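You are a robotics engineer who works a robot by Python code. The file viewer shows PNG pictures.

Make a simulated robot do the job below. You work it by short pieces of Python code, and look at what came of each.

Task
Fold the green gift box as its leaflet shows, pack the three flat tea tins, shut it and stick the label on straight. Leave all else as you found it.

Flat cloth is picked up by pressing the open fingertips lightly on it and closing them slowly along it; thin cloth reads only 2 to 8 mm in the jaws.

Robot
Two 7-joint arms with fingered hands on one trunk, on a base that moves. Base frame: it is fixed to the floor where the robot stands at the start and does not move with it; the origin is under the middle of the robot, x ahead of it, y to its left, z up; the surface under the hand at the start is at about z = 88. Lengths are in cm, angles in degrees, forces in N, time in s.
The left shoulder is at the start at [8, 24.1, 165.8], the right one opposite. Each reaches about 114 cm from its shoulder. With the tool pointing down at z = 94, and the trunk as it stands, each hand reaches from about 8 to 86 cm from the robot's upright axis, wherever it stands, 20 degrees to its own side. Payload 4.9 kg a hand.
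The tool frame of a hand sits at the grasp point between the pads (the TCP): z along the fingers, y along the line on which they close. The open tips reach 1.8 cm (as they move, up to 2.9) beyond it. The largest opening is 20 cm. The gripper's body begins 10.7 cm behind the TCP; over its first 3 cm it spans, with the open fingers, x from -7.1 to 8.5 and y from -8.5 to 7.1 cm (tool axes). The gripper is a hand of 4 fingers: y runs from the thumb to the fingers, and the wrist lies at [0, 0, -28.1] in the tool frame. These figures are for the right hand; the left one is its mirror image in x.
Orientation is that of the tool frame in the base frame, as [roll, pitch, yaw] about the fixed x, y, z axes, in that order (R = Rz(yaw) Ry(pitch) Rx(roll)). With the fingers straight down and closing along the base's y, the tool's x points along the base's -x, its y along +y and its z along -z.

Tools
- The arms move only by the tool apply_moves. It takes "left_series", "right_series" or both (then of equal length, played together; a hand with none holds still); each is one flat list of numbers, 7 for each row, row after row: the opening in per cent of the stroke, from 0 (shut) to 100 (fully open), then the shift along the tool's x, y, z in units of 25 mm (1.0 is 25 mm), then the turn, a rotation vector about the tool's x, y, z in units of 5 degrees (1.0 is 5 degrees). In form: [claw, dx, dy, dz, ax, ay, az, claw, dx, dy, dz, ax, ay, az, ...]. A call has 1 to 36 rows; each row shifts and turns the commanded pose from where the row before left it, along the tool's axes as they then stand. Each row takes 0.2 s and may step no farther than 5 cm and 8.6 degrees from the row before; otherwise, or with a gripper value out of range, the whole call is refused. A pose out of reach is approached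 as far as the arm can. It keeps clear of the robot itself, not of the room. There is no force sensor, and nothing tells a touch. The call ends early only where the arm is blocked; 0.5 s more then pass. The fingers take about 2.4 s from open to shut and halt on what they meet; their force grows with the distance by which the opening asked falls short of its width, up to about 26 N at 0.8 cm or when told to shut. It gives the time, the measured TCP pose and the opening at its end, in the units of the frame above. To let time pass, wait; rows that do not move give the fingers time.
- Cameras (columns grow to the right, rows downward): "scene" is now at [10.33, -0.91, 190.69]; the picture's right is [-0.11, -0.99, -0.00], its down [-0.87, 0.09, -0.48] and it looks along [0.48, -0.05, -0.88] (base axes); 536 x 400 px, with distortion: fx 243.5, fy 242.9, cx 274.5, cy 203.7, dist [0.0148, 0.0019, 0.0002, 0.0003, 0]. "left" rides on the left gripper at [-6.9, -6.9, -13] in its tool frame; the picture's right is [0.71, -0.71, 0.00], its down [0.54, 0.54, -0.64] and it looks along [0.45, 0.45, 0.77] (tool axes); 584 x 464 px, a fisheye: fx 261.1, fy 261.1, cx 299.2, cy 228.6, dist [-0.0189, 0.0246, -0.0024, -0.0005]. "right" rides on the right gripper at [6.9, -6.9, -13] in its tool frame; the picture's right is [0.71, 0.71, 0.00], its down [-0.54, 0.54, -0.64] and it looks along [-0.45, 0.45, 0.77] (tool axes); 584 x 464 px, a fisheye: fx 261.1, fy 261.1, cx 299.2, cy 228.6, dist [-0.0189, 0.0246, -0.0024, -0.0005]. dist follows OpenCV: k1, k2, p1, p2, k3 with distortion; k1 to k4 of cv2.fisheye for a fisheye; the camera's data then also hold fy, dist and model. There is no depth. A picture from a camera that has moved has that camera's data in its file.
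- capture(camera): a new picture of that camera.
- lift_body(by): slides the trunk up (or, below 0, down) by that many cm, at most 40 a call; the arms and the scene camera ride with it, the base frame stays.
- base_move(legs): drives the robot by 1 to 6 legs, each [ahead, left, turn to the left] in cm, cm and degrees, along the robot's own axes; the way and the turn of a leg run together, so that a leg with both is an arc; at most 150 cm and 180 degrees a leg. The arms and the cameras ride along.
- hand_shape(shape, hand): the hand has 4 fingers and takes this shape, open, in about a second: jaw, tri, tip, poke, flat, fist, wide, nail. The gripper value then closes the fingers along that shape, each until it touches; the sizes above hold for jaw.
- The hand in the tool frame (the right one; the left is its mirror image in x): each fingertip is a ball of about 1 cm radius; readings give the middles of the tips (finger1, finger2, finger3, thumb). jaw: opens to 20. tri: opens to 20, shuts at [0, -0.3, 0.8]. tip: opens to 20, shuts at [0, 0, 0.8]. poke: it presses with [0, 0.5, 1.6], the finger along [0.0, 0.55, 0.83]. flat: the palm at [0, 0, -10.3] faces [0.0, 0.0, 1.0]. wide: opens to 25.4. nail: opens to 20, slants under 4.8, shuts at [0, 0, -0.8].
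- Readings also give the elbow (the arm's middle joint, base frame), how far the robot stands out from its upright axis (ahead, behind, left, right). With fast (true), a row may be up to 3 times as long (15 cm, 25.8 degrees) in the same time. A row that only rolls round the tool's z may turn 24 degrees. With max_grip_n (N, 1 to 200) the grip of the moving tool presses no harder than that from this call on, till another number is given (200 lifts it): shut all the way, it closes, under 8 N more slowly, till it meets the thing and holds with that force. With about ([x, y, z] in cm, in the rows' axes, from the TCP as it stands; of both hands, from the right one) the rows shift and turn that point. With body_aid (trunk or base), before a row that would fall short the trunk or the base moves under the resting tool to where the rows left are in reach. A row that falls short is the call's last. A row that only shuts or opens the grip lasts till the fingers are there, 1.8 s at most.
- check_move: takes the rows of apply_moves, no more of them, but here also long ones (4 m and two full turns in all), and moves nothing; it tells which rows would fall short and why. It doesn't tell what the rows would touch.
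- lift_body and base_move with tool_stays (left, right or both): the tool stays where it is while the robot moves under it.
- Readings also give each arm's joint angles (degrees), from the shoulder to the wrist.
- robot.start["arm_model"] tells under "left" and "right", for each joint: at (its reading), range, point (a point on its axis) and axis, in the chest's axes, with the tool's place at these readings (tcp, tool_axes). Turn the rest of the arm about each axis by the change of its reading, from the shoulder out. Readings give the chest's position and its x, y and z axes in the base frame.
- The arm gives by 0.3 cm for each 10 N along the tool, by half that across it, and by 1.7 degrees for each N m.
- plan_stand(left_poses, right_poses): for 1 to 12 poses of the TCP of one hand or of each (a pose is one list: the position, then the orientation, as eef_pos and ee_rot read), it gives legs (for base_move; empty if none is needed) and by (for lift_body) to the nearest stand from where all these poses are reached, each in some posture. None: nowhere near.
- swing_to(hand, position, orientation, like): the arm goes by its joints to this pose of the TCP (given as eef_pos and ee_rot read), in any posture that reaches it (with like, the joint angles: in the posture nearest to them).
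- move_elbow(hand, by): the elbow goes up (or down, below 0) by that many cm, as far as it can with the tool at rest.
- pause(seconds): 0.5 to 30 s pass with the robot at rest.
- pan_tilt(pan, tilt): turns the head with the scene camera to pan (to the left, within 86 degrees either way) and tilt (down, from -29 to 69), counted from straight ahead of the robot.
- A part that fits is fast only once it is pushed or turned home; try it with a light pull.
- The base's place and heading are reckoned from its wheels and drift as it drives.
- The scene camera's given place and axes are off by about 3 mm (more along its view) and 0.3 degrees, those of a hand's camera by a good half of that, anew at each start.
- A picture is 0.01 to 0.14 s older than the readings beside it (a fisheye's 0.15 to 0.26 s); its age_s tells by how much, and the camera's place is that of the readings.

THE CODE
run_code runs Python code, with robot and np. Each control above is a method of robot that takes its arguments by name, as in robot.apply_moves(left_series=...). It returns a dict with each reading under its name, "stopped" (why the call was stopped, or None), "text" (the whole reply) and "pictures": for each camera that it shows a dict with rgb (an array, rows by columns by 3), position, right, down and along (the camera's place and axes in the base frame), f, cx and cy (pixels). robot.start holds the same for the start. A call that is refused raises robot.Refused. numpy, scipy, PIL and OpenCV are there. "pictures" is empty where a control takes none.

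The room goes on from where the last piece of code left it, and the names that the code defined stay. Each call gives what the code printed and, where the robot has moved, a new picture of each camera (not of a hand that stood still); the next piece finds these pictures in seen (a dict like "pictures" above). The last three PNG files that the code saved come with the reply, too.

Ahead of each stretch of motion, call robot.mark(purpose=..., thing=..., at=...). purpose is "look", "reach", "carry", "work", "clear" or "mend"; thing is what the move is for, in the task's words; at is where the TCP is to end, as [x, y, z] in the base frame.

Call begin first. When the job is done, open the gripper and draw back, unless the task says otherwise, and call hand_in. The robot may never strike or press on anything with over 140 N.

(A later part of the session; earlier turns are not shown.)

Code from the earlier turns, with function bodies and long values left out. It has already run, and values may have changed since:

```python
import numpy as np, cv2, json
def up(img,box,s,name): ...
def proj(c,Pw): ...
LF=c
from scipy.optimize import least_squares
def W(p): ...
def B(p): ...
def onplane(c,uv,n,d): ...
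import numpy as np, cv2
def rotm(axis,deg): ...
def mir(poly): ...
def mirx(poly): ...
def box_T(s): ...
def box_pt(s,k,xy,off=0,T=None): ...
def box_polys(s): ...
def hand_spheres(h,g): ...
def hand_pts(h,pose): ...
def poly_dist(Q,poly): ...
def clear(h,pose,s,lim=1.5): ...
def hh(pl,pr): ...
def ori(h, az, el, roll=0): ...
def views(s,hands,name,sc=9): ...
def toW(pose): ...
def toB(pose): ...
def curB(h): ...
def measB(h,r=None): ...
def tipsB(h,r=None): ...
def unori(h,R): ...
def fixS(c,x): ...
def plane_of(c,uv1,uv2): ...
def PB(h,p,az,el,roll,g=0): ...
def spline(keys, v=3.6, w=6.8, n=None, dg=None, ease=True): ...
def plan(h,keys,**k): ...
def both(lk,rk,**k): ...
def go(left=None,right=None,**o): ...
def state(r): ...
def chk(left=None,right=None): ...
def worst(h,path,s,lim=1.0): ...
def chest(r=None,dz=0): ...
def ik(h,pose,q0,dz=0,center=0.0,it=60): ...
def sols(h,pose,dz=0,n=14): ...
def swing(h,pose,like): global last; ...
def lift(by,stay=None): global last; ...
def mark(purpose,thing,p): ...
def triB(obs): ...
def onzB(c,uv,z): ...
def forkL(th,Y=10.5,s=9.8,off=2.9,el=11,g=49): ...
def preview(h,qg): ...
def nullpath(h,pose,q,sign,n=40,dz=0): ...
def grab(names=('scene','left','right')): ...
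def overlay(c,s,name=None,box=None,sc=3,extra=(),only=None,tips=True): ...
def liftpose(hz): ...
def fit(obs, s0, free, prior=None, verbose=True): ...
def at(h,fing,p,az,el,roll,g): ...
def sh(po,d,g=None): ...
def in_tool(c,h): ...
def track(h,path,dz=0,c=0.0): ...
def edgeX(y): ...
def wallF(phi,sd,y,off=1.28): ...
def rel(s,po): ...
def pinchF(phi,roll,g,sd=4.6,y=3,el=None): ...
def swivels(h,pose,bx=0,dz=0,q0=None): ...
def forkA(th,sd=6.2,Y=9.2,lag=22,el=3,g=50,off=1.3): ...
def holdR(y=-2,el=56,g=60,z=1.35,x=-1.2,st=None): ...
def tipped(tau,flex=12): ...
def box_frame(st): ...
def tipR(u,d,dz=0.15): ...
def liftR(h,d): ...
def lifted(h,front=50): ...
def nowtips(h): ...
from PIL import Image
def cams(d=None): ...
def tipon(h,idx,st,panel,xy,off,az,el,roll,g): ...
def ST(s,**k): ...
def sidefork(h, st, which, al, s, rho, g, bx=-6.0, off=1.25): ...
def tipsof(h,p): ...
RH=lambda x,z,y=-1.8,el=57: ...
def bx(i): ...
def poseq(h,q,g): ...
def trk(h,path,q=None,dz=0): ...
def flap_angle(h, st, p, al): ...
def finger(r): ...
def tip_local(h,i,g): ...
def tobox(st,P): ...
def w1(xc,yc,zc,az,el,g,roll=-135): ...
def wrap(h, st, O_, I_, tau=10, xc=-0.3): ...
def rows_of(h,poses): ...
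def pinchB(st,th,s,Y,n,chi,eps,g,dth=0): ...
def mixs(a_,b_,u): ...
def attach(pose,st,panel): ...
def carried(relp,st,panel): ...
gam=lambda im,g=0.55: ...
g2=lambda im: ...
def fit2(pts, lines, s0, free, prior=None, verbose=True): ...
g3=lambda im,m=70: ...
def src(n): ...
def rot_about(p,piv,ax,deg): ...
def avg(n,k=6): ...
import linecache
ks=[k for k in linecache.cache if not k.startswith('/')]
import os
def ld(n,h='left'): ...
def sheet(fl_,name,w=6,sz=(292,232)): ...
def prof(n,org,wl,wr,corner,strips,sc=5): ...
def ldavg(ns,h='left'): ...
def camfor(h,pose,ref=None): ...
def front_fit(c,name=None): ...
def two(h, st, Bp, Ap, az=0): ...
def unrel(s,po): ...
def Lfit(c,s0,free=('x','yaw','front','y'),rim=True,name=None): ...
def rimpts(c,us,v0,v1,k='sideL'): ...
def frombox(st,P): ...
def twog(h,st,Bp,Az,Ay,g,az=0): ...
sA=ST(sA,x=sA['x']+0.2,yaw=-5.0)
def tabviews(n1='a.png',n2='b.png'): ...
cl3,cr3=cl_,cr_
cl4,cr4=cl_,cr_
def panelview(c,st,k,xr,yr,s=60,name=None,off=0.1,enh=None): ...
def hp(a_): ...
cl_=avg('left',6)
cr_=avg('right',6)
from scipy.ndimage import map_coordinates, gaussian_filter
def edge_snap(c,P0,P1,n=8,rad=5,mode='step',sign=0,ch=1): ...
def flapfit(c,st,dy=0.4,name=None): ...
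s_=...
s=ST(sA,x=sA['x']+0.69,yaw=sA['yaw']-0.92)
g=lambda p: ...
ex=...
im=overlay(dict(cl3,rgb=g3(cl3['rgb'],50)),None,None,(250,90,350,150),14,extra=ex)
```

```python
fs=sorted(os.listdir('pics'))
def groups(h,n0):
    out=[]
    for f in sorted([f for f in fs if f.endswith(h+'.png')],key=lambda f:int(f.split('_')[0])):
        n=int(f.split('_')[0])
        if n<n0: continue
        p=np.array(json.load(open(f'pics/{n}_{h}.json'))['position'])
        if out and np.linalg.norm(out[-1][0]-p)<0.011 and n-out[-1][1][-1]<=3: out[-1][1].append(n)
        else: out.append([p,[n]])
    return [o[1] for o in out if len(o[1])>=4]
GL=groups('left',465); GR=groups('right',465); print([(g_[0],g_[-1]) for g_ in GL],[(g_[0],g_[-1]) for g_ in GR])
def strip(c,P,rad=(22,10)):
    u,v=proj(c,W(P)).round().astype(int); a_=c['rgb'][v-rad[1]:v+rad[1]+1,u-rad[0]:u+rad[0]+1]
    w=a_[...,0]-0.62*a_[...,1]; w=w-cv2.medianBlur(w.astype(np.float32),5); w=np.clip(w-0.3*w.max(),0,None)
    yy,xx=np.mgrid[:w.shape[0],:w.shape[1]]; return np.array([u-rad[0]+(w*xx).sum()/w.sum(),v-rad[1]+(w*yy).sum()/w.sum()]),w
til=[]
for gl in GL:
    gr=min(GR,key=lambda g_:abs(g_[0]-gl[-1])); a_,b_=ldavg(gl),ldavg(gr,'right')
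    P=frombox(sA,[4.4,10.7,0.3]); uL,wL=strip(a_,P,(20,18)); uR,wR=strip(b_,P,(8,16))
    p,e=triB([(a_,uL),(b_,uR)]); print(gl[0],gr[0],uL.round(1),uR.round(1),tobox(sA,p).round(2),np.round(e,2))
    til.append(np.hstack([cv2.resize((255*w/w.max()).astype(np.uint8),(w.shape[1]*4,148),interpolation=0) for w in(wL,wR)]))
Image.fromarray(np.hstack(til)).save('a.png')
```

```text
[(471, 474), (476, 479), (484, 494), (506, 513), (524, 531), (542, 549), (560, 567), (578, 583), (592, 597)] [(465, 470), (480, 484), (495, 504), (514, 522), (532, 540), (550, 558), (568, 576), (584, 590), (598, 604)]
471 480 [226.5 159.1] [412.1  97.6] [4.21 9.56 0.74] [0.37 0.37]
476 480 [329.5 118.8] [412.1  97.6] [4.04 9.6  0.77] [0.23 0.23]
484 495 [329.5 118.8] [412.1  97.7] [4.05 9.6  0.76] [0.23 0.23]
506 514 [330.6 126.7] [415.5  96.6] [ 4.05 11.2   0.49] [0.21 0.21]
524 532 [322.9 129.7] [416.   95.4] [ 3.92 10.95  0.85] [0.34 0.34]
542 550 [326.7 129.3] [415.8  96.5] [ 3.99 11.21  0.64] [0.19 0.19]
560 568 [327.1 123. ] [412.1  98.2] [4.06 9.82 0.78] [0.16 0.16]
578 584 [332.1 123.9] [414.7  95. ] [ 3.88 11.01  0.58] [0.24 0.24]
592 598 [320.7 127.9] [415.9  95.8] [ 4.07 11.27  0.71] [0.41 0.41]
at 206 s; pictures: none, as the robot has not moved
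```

```python
cl9,cr9=cl_,cr_
K10=twog('left',sA,(-0.7,11.25,2.35),7.55,11.6,46)
print(clear('left',K10,ST(sA,rimL=90,inL=90,y=sA['y']+0.5),0.8))
mark('work','left inner wall of the green gift box (press its tabs home)',K10[0])
r=go(left=plan('left',[K10],n=5)+[K10])
cl_=avg('left',6); cr_=avg('right',6); print(tobox(sA,tipsB('left')).round(2))
tabviews()
im=overlay(dict(cl_,rgb=gam(cl_['rgb'])),None,None,(170,90,370,230),7,extra=[[t,t-[0,0,2]] for t in tipsB('left')[[0]]]); Image.fromarray(im).save('c.png')
```

```text
{'front': (-0.18, 45), 'earBL': (-0.45, 41), 'earFL': (-0.18, 55), 'sideL': (-0.28, 41), 'rimL': (-0.9, 41), 'inL': (-0.93, 41)}
t 207.6 stopped None chest z 160.79
left [-5.18 11.54  5.76] [-6.1 48.9 86.2] gap 9.16 err [ 0.06 -0.37  0.32] 0.9 elbow [-60.  33.  28.] q [-41.5, -10.9, 14.7, 104.7, -14.8, -56.3, 76.0]
right [ -1.23 -15.21   4.42] [ 81.2  48.2 -93. ] gap 3.03 err [-0.04  0.03  0.14] 2.3 elbow [-43. -19.  31.] q [-10.6, 16.2, 33.0, 74.6, 32.0, -97.5, -59.3]
[[ 5.28 10.98  7.8 ]
 [ 5.1  19.14  7.5 ]
 [-0.86 18.57  2.39]
 [-0.67 10.85  2.75]]
at 208 s; pictures: scene, left, a.png, b.png, c.png
```

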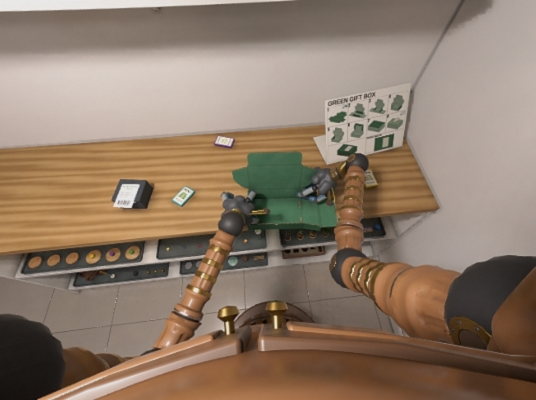

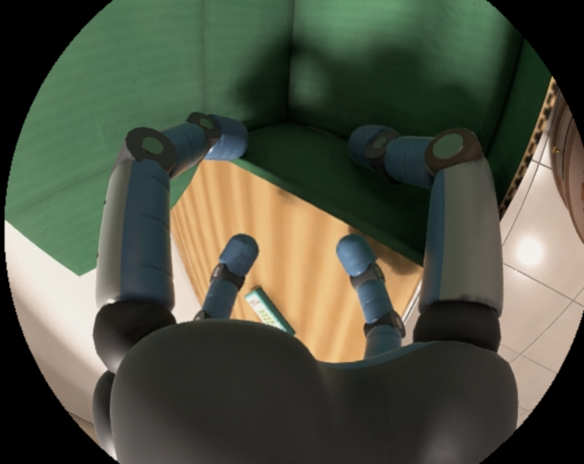

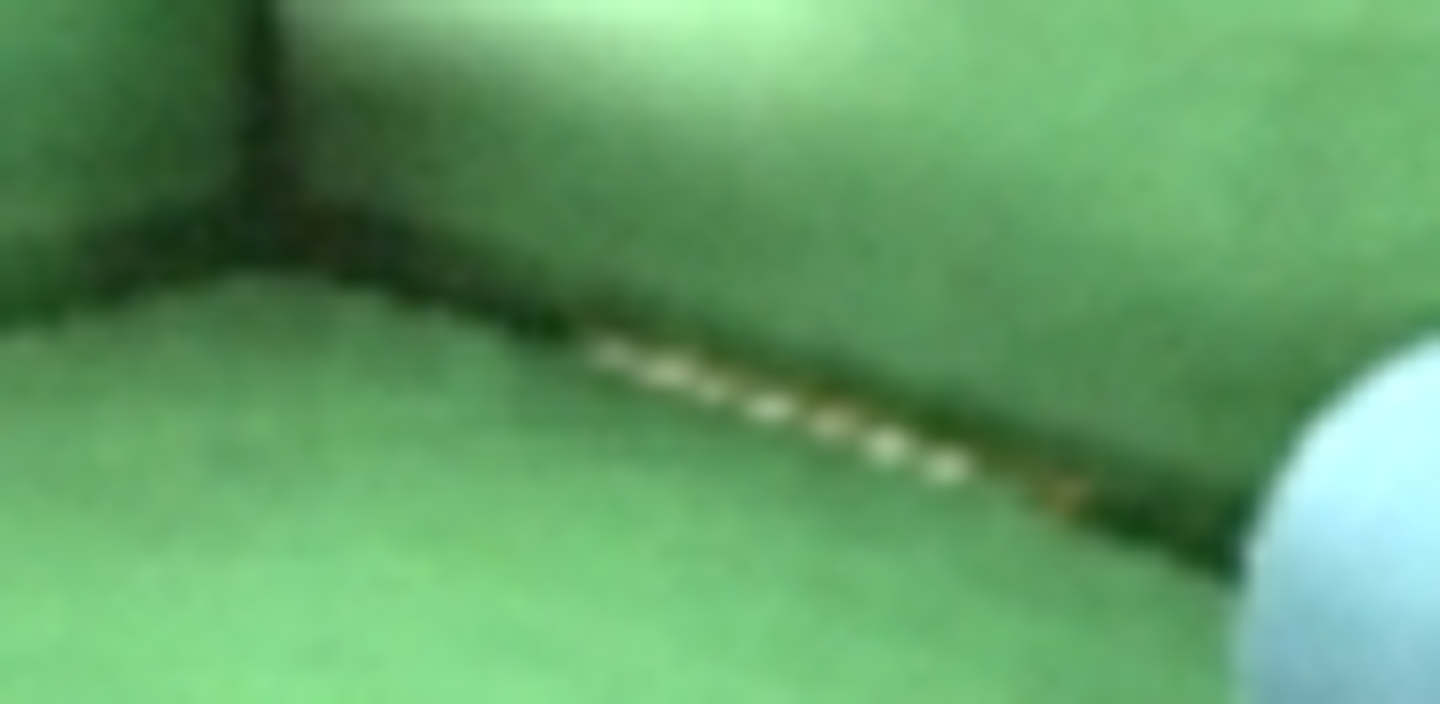

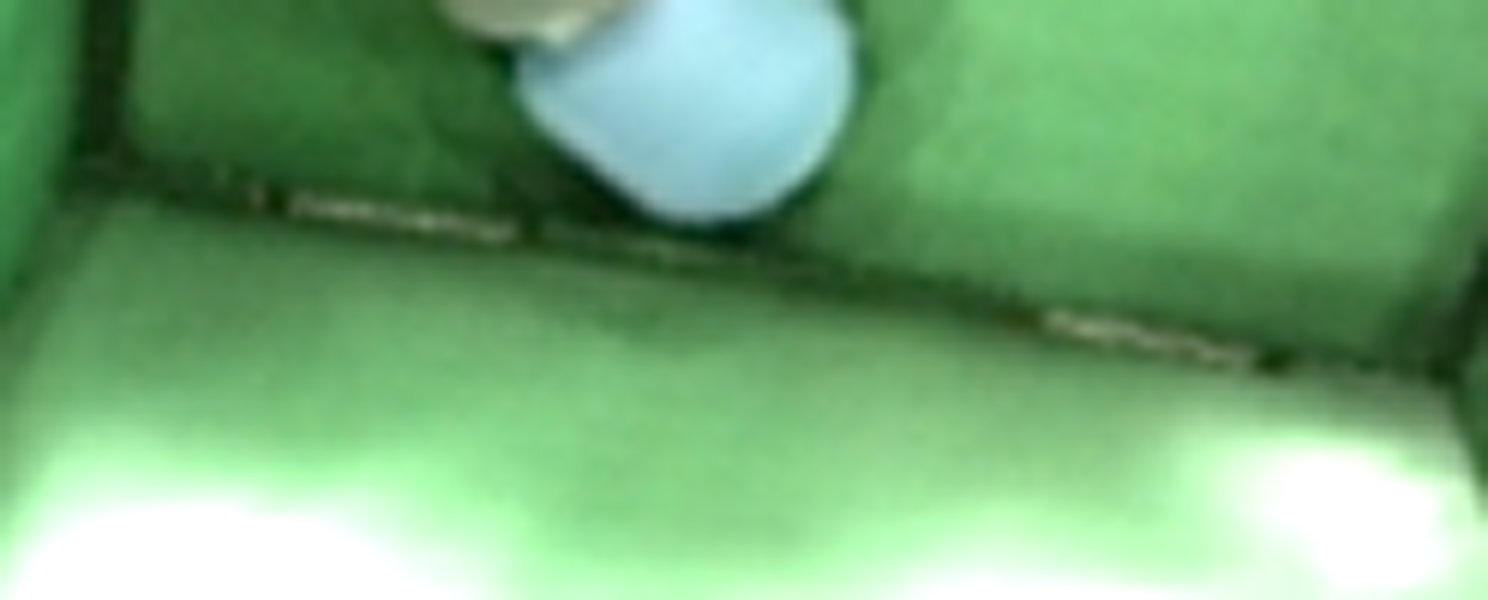

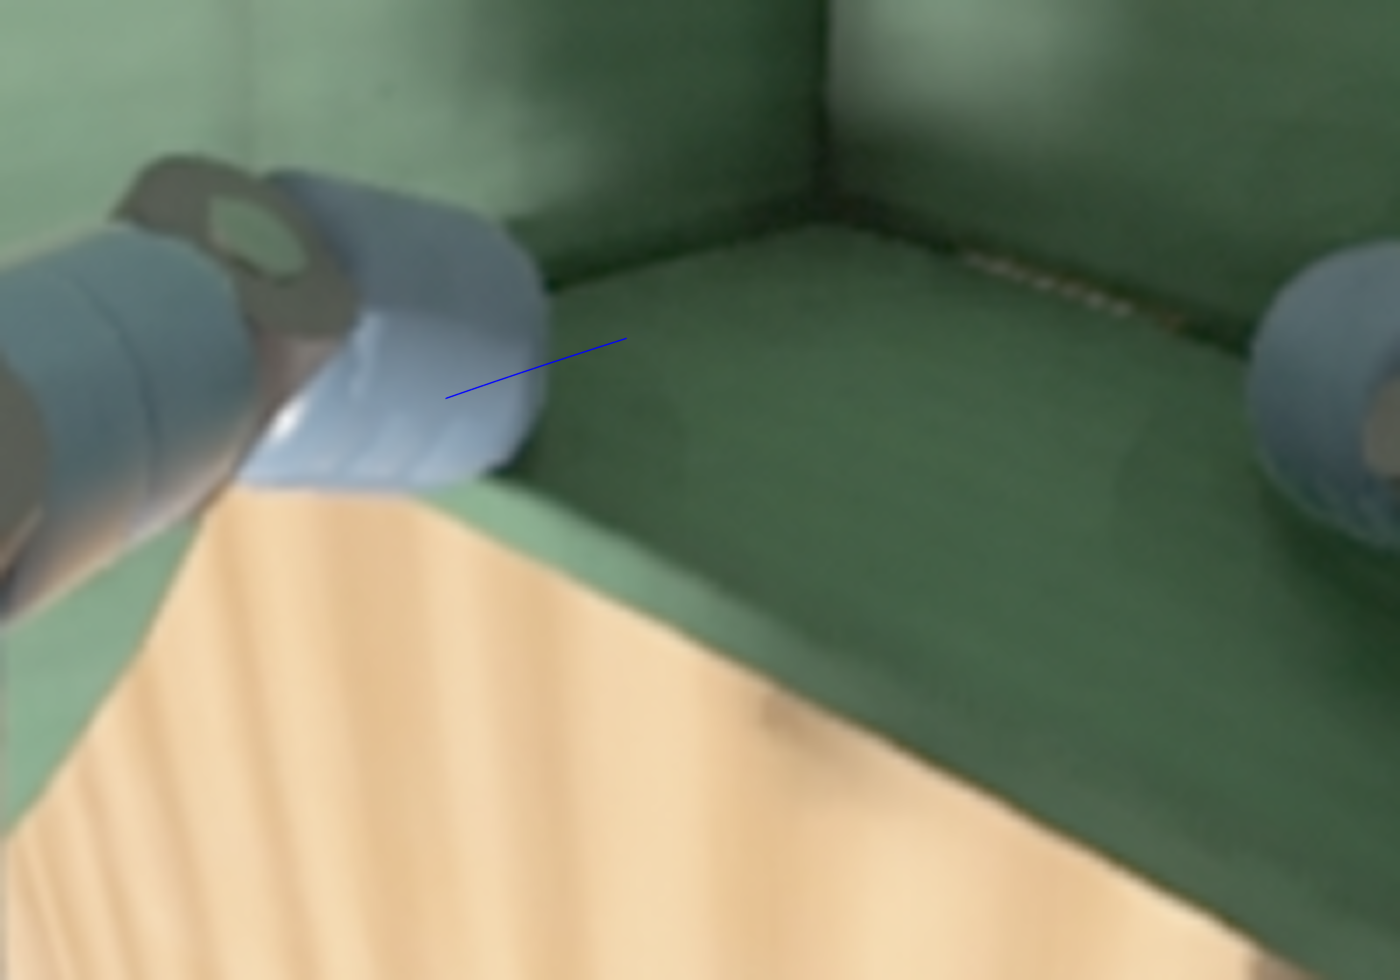

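```python
cl10,cr10=cl_,cr_
axY=rotm((0,0,1),sA['yaw'])@[0,1,0]
K11=twog('left',sA,(-0.4,9.75,2.5),7.6,10.0,46)
print(clear('left',K11,ST(sA,rimL=90,inL=90,y=sA['y']+0.5,x=sA['x']+0.3),0.8))
mark('work','left inner wall of the green gift box (check that it holds)',K11[0])
r=go(left=plan('left',[K11],n=6)+[K11])
cl_=avg('left',6); cr_=avg('right',6); print(tobox(sA,tipsB('left')).round(2))
tabviews()
im=overlay(dict(cl_,rgb=gam(cl_['rgb'])),ST(sA,rimL=90,inL=90,y=sA['y']+0.3,x=sA['x']+0.4),'c.png',(150,60,480,290),4,only=['base','inL','rimL']);
```

```text
{'front': (-0.02, 45), 'rimL': (0.69, 41), 'inL': (0.69, 41)}
t 209.5 stopped None chest z 160.78
left [-5.07 10.33  5.42] [-5.1 49.6 88.2] gap 9.17 err [-0.09 -0.   -0.16] 0.3 elbow [-60.  32.  28.] q [-41.9, -9.6, 13.7, 103.4, -16.4, -57.6, 76.3]
right [ -1.12 -15.14   4.35] [ 81.2  48.4 -93. ] gap 2.99 err [0.08 0.11 0.07] 2.1 elbow [-43. -19.  31.] q [-10.5, 16.2, 33.0, 74.7, 32.0, -97.5, -59.4]
[[ 5.56 10.13  7.48]
 [ 5.36 17.88  7.21]
 [-0.67 17.47  2.17]
 [-0.53  9.75  2.35]]
at 209 s; pictures: scene, left, a.png, b.png, c.png
```

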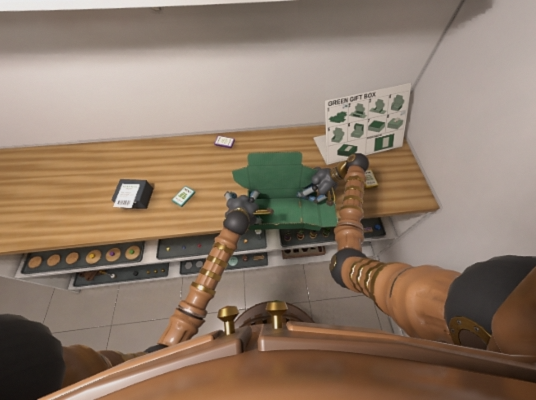

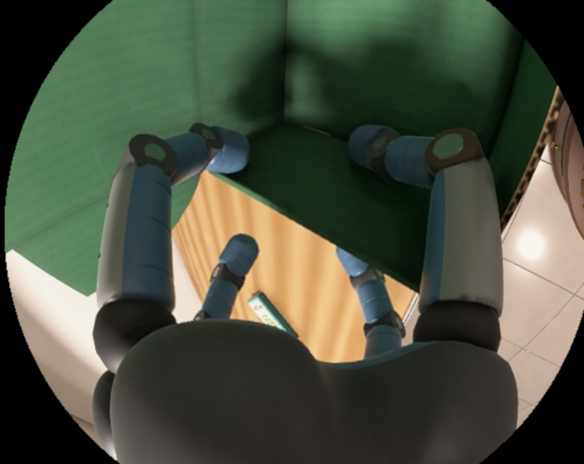

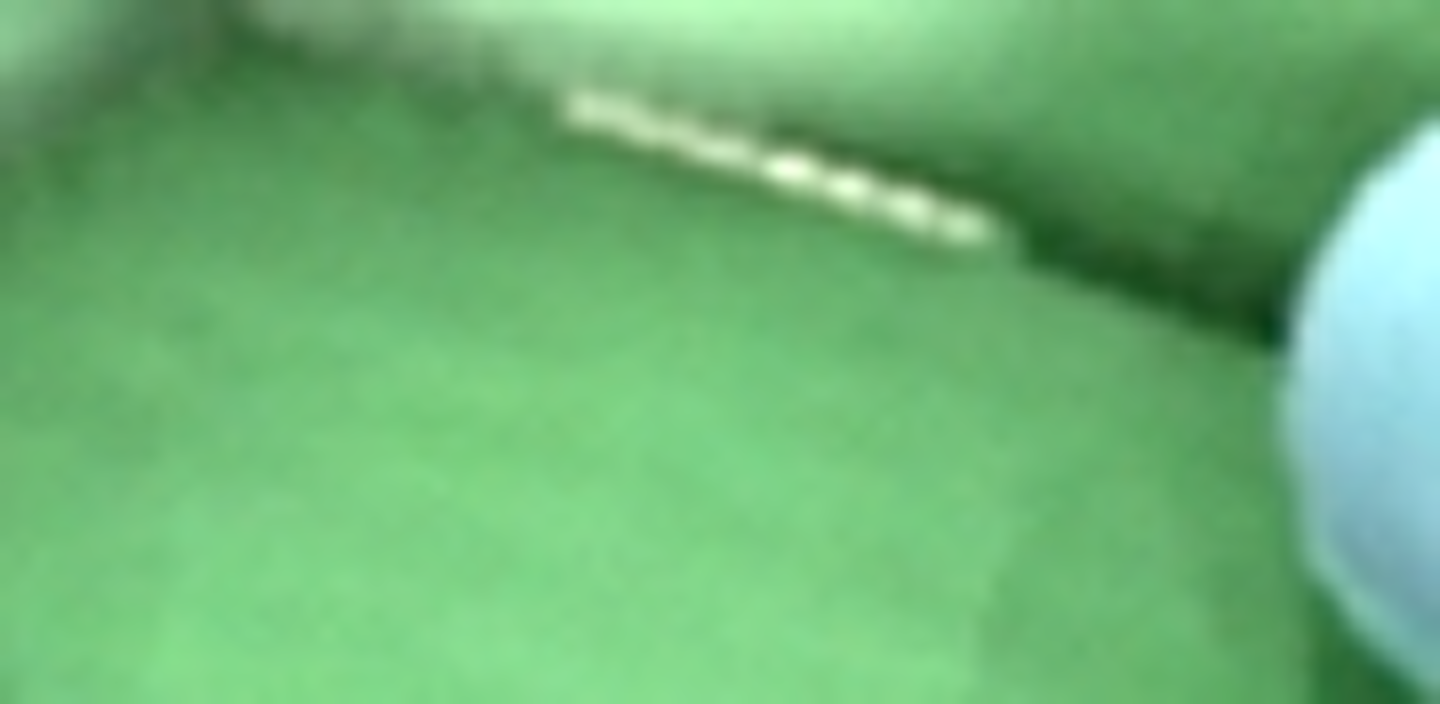

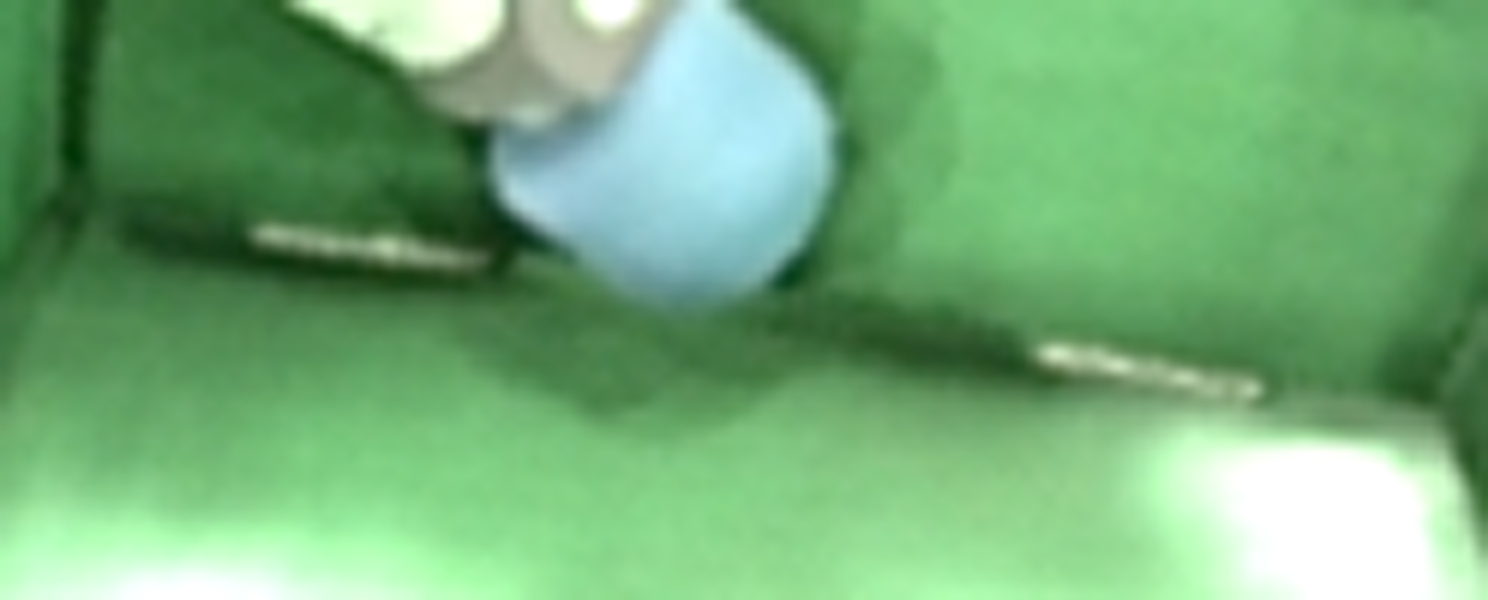

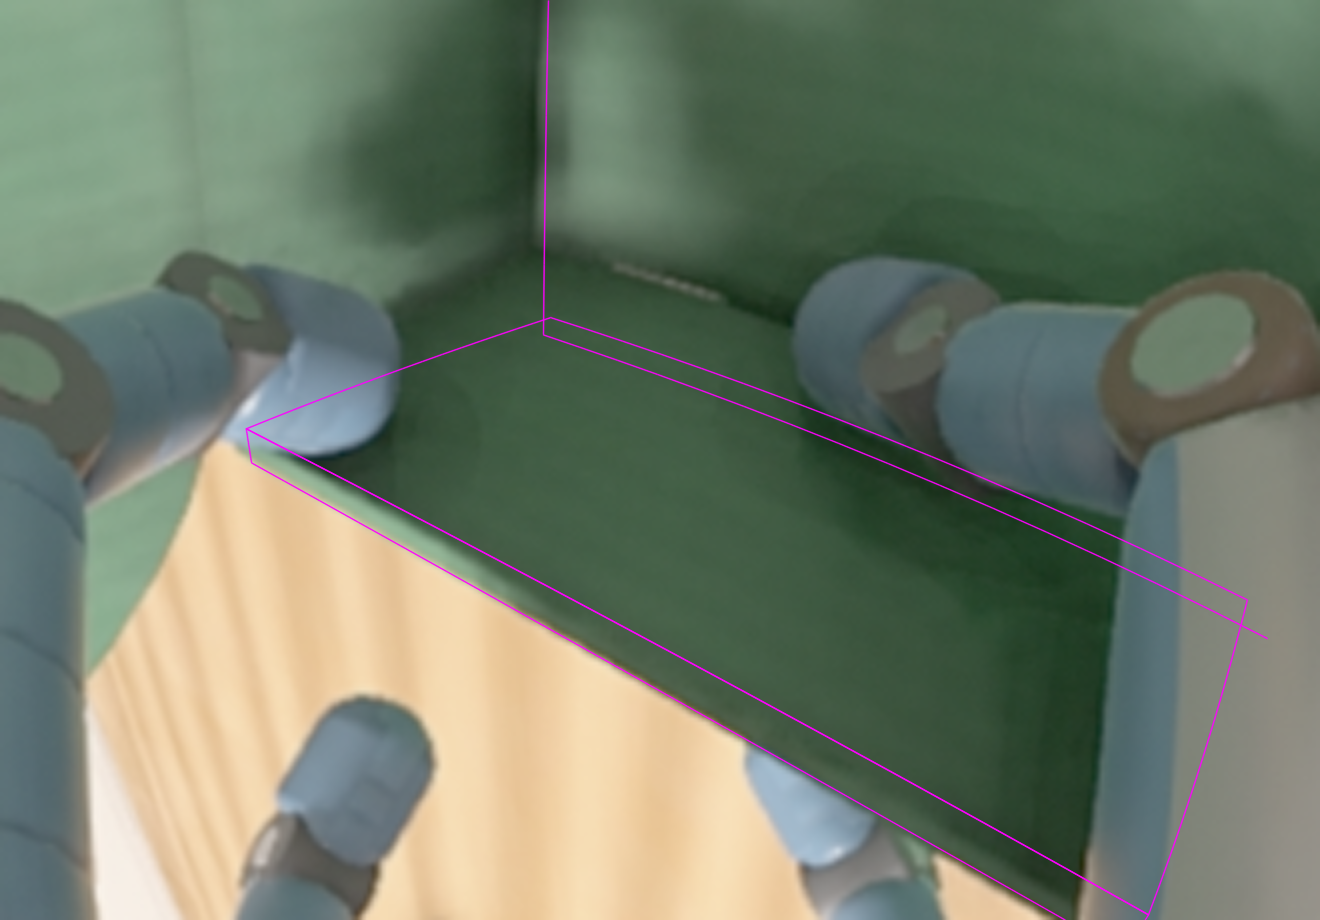

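```python
print(type(LF), LF.keys() if isinstance(LF,dict) else '')
fr=sorted([f for f in fs if f.endswith('right.png')],key=lambda f:int(f.split('_')[0]))
sheet([f for f in fr if int(f.split('_')[0])<=30],'a.png')
cs_=avg('scene',12)
up(gam(cs_['rgb'],1.0),(315,80,420,170),14,'b.png')
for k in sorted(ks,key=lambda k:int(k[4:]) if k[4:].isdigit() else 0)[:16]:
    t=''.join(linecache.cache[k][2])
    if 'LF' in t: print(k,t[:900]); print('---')
```

```text
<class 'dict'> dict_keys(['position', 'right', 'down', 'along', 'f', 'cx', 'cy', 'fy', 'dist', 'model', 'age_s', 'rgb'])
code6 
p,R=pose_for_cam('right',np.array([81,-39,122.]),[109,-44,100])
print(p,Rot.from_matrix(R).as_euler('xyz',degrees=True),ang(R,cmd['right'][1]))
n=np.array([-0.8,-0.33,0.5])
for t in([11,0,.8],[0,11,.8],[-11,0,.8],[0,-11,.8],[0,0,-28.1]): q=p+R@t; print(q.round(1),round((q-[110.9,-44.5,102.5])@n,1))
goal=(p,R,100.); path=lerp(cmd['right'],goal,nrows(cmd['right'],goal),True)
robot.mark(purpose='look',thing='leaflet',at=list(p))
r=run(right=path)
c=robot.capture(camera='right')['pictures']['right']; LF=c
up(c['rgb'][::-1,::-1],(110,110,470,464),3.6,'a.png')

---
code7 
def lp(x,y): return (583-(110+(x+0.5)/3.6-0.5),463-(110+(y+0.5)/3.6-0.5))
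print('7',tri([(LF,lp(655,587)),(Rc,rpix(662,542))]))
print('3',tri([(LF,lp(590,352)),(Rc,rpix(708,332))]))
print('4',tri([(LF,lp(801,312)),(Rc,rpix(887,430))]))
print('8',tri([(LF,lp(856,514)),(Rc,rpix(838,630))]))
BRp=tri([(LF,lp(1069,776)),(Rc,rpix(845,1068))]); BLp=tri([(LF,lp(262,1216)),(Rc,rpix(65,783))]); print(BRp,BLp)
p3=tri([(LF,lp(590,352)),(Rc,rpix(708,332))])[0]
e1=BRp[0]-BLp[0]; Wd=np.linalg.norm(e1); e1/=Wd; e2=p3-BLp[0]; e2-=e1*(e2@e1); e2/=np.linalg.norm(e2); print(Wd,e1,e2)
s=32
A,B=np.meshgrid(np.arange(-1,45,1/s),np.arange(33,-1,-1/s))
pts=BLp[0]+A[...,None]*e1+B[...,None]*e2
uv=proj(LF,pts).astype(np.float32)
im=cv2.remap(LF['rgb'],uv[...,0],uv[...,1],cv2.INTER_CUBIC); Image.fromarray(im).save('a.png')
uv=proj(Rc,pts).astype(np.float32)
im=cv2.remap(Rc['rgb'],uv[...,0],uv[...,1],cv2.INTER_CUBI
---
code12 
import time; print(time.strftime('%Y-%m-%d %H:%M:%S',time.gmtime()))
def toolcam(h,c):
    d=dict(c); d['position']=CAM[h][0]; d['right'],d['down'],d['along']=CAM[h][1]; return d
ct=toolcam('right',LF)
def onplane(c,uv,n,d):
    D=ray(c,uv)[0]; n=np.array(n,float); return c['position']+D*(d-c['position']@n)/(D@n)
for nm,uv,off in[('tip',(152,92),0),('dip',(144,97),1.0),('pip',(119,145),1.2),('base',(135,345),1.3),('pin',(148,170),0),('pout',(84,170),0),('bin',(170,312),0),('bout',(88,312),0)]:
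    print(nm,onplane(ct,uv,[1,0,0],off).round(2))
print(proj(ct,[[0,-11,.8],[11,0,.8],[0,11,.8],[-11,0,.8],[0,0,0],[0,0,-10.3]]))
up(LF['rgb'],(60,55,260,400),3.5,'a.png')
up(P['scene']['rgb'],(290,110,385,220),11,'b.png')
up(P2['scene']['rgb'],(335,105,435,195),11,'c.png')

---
at 209 s; pictures: a.png, b.png
```

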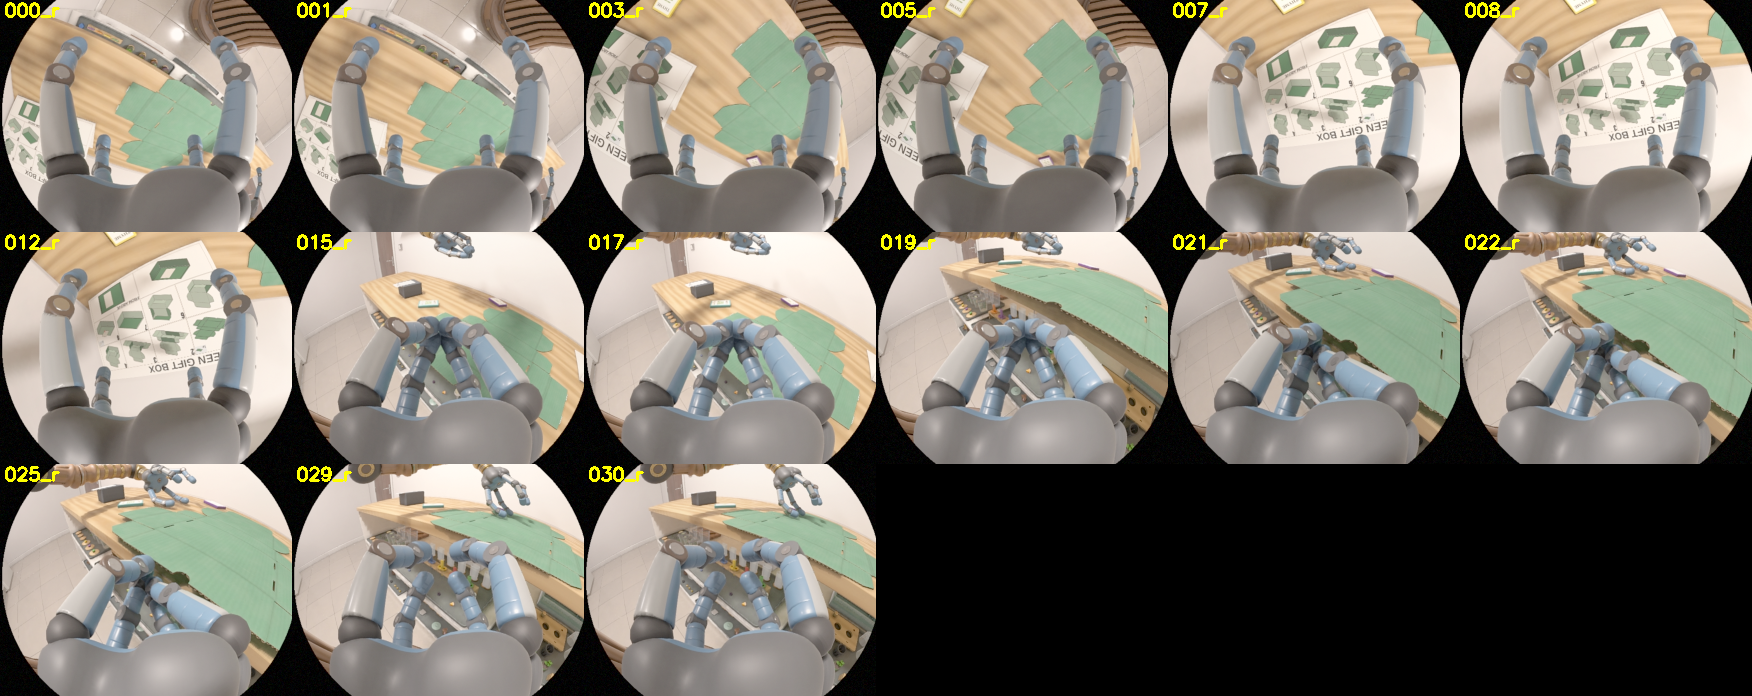

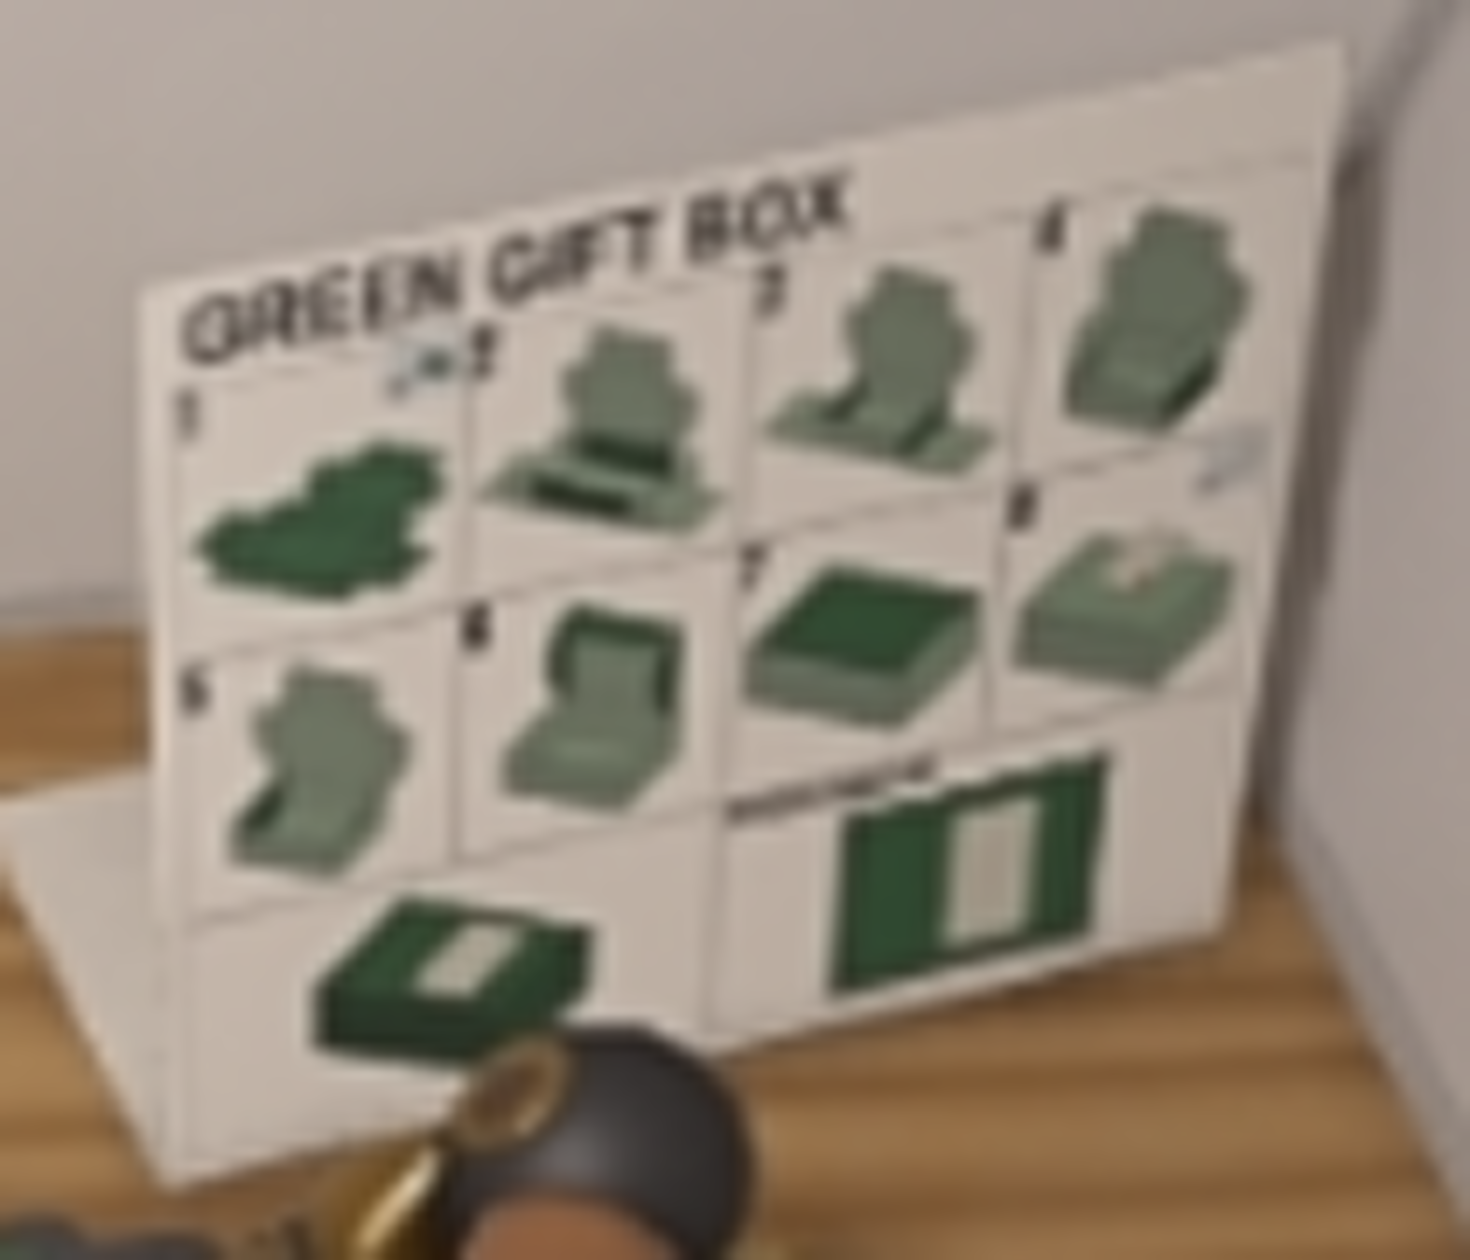

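```python
a_=ldavg(['007','008'],'right') if False else None
def ldz(n,h):
    d=json.load(open(f'pics/{n:03d}_{h}.json')); d={k:(np.array(v) if isinstance(v,list) else v) for k,v in d.items()}; d['rgb']=np.array(Image.open(f'pics/{n:03d}_{h}.png'))[...,:3]; return d
im=(ldz(7,'right')['rgb'].astype(float)+ldz(8,'right')['rgb'])/2
up(im[::-1,::-1].astype(np.uint8),(110,150,420,400),5,'a.png')
up(ldz(12,'right')['rgb'][::-1,::-1],(110,170,420,420),5,'b.png')
```

```text
at 209 s; pictures: a.png, b.png
```

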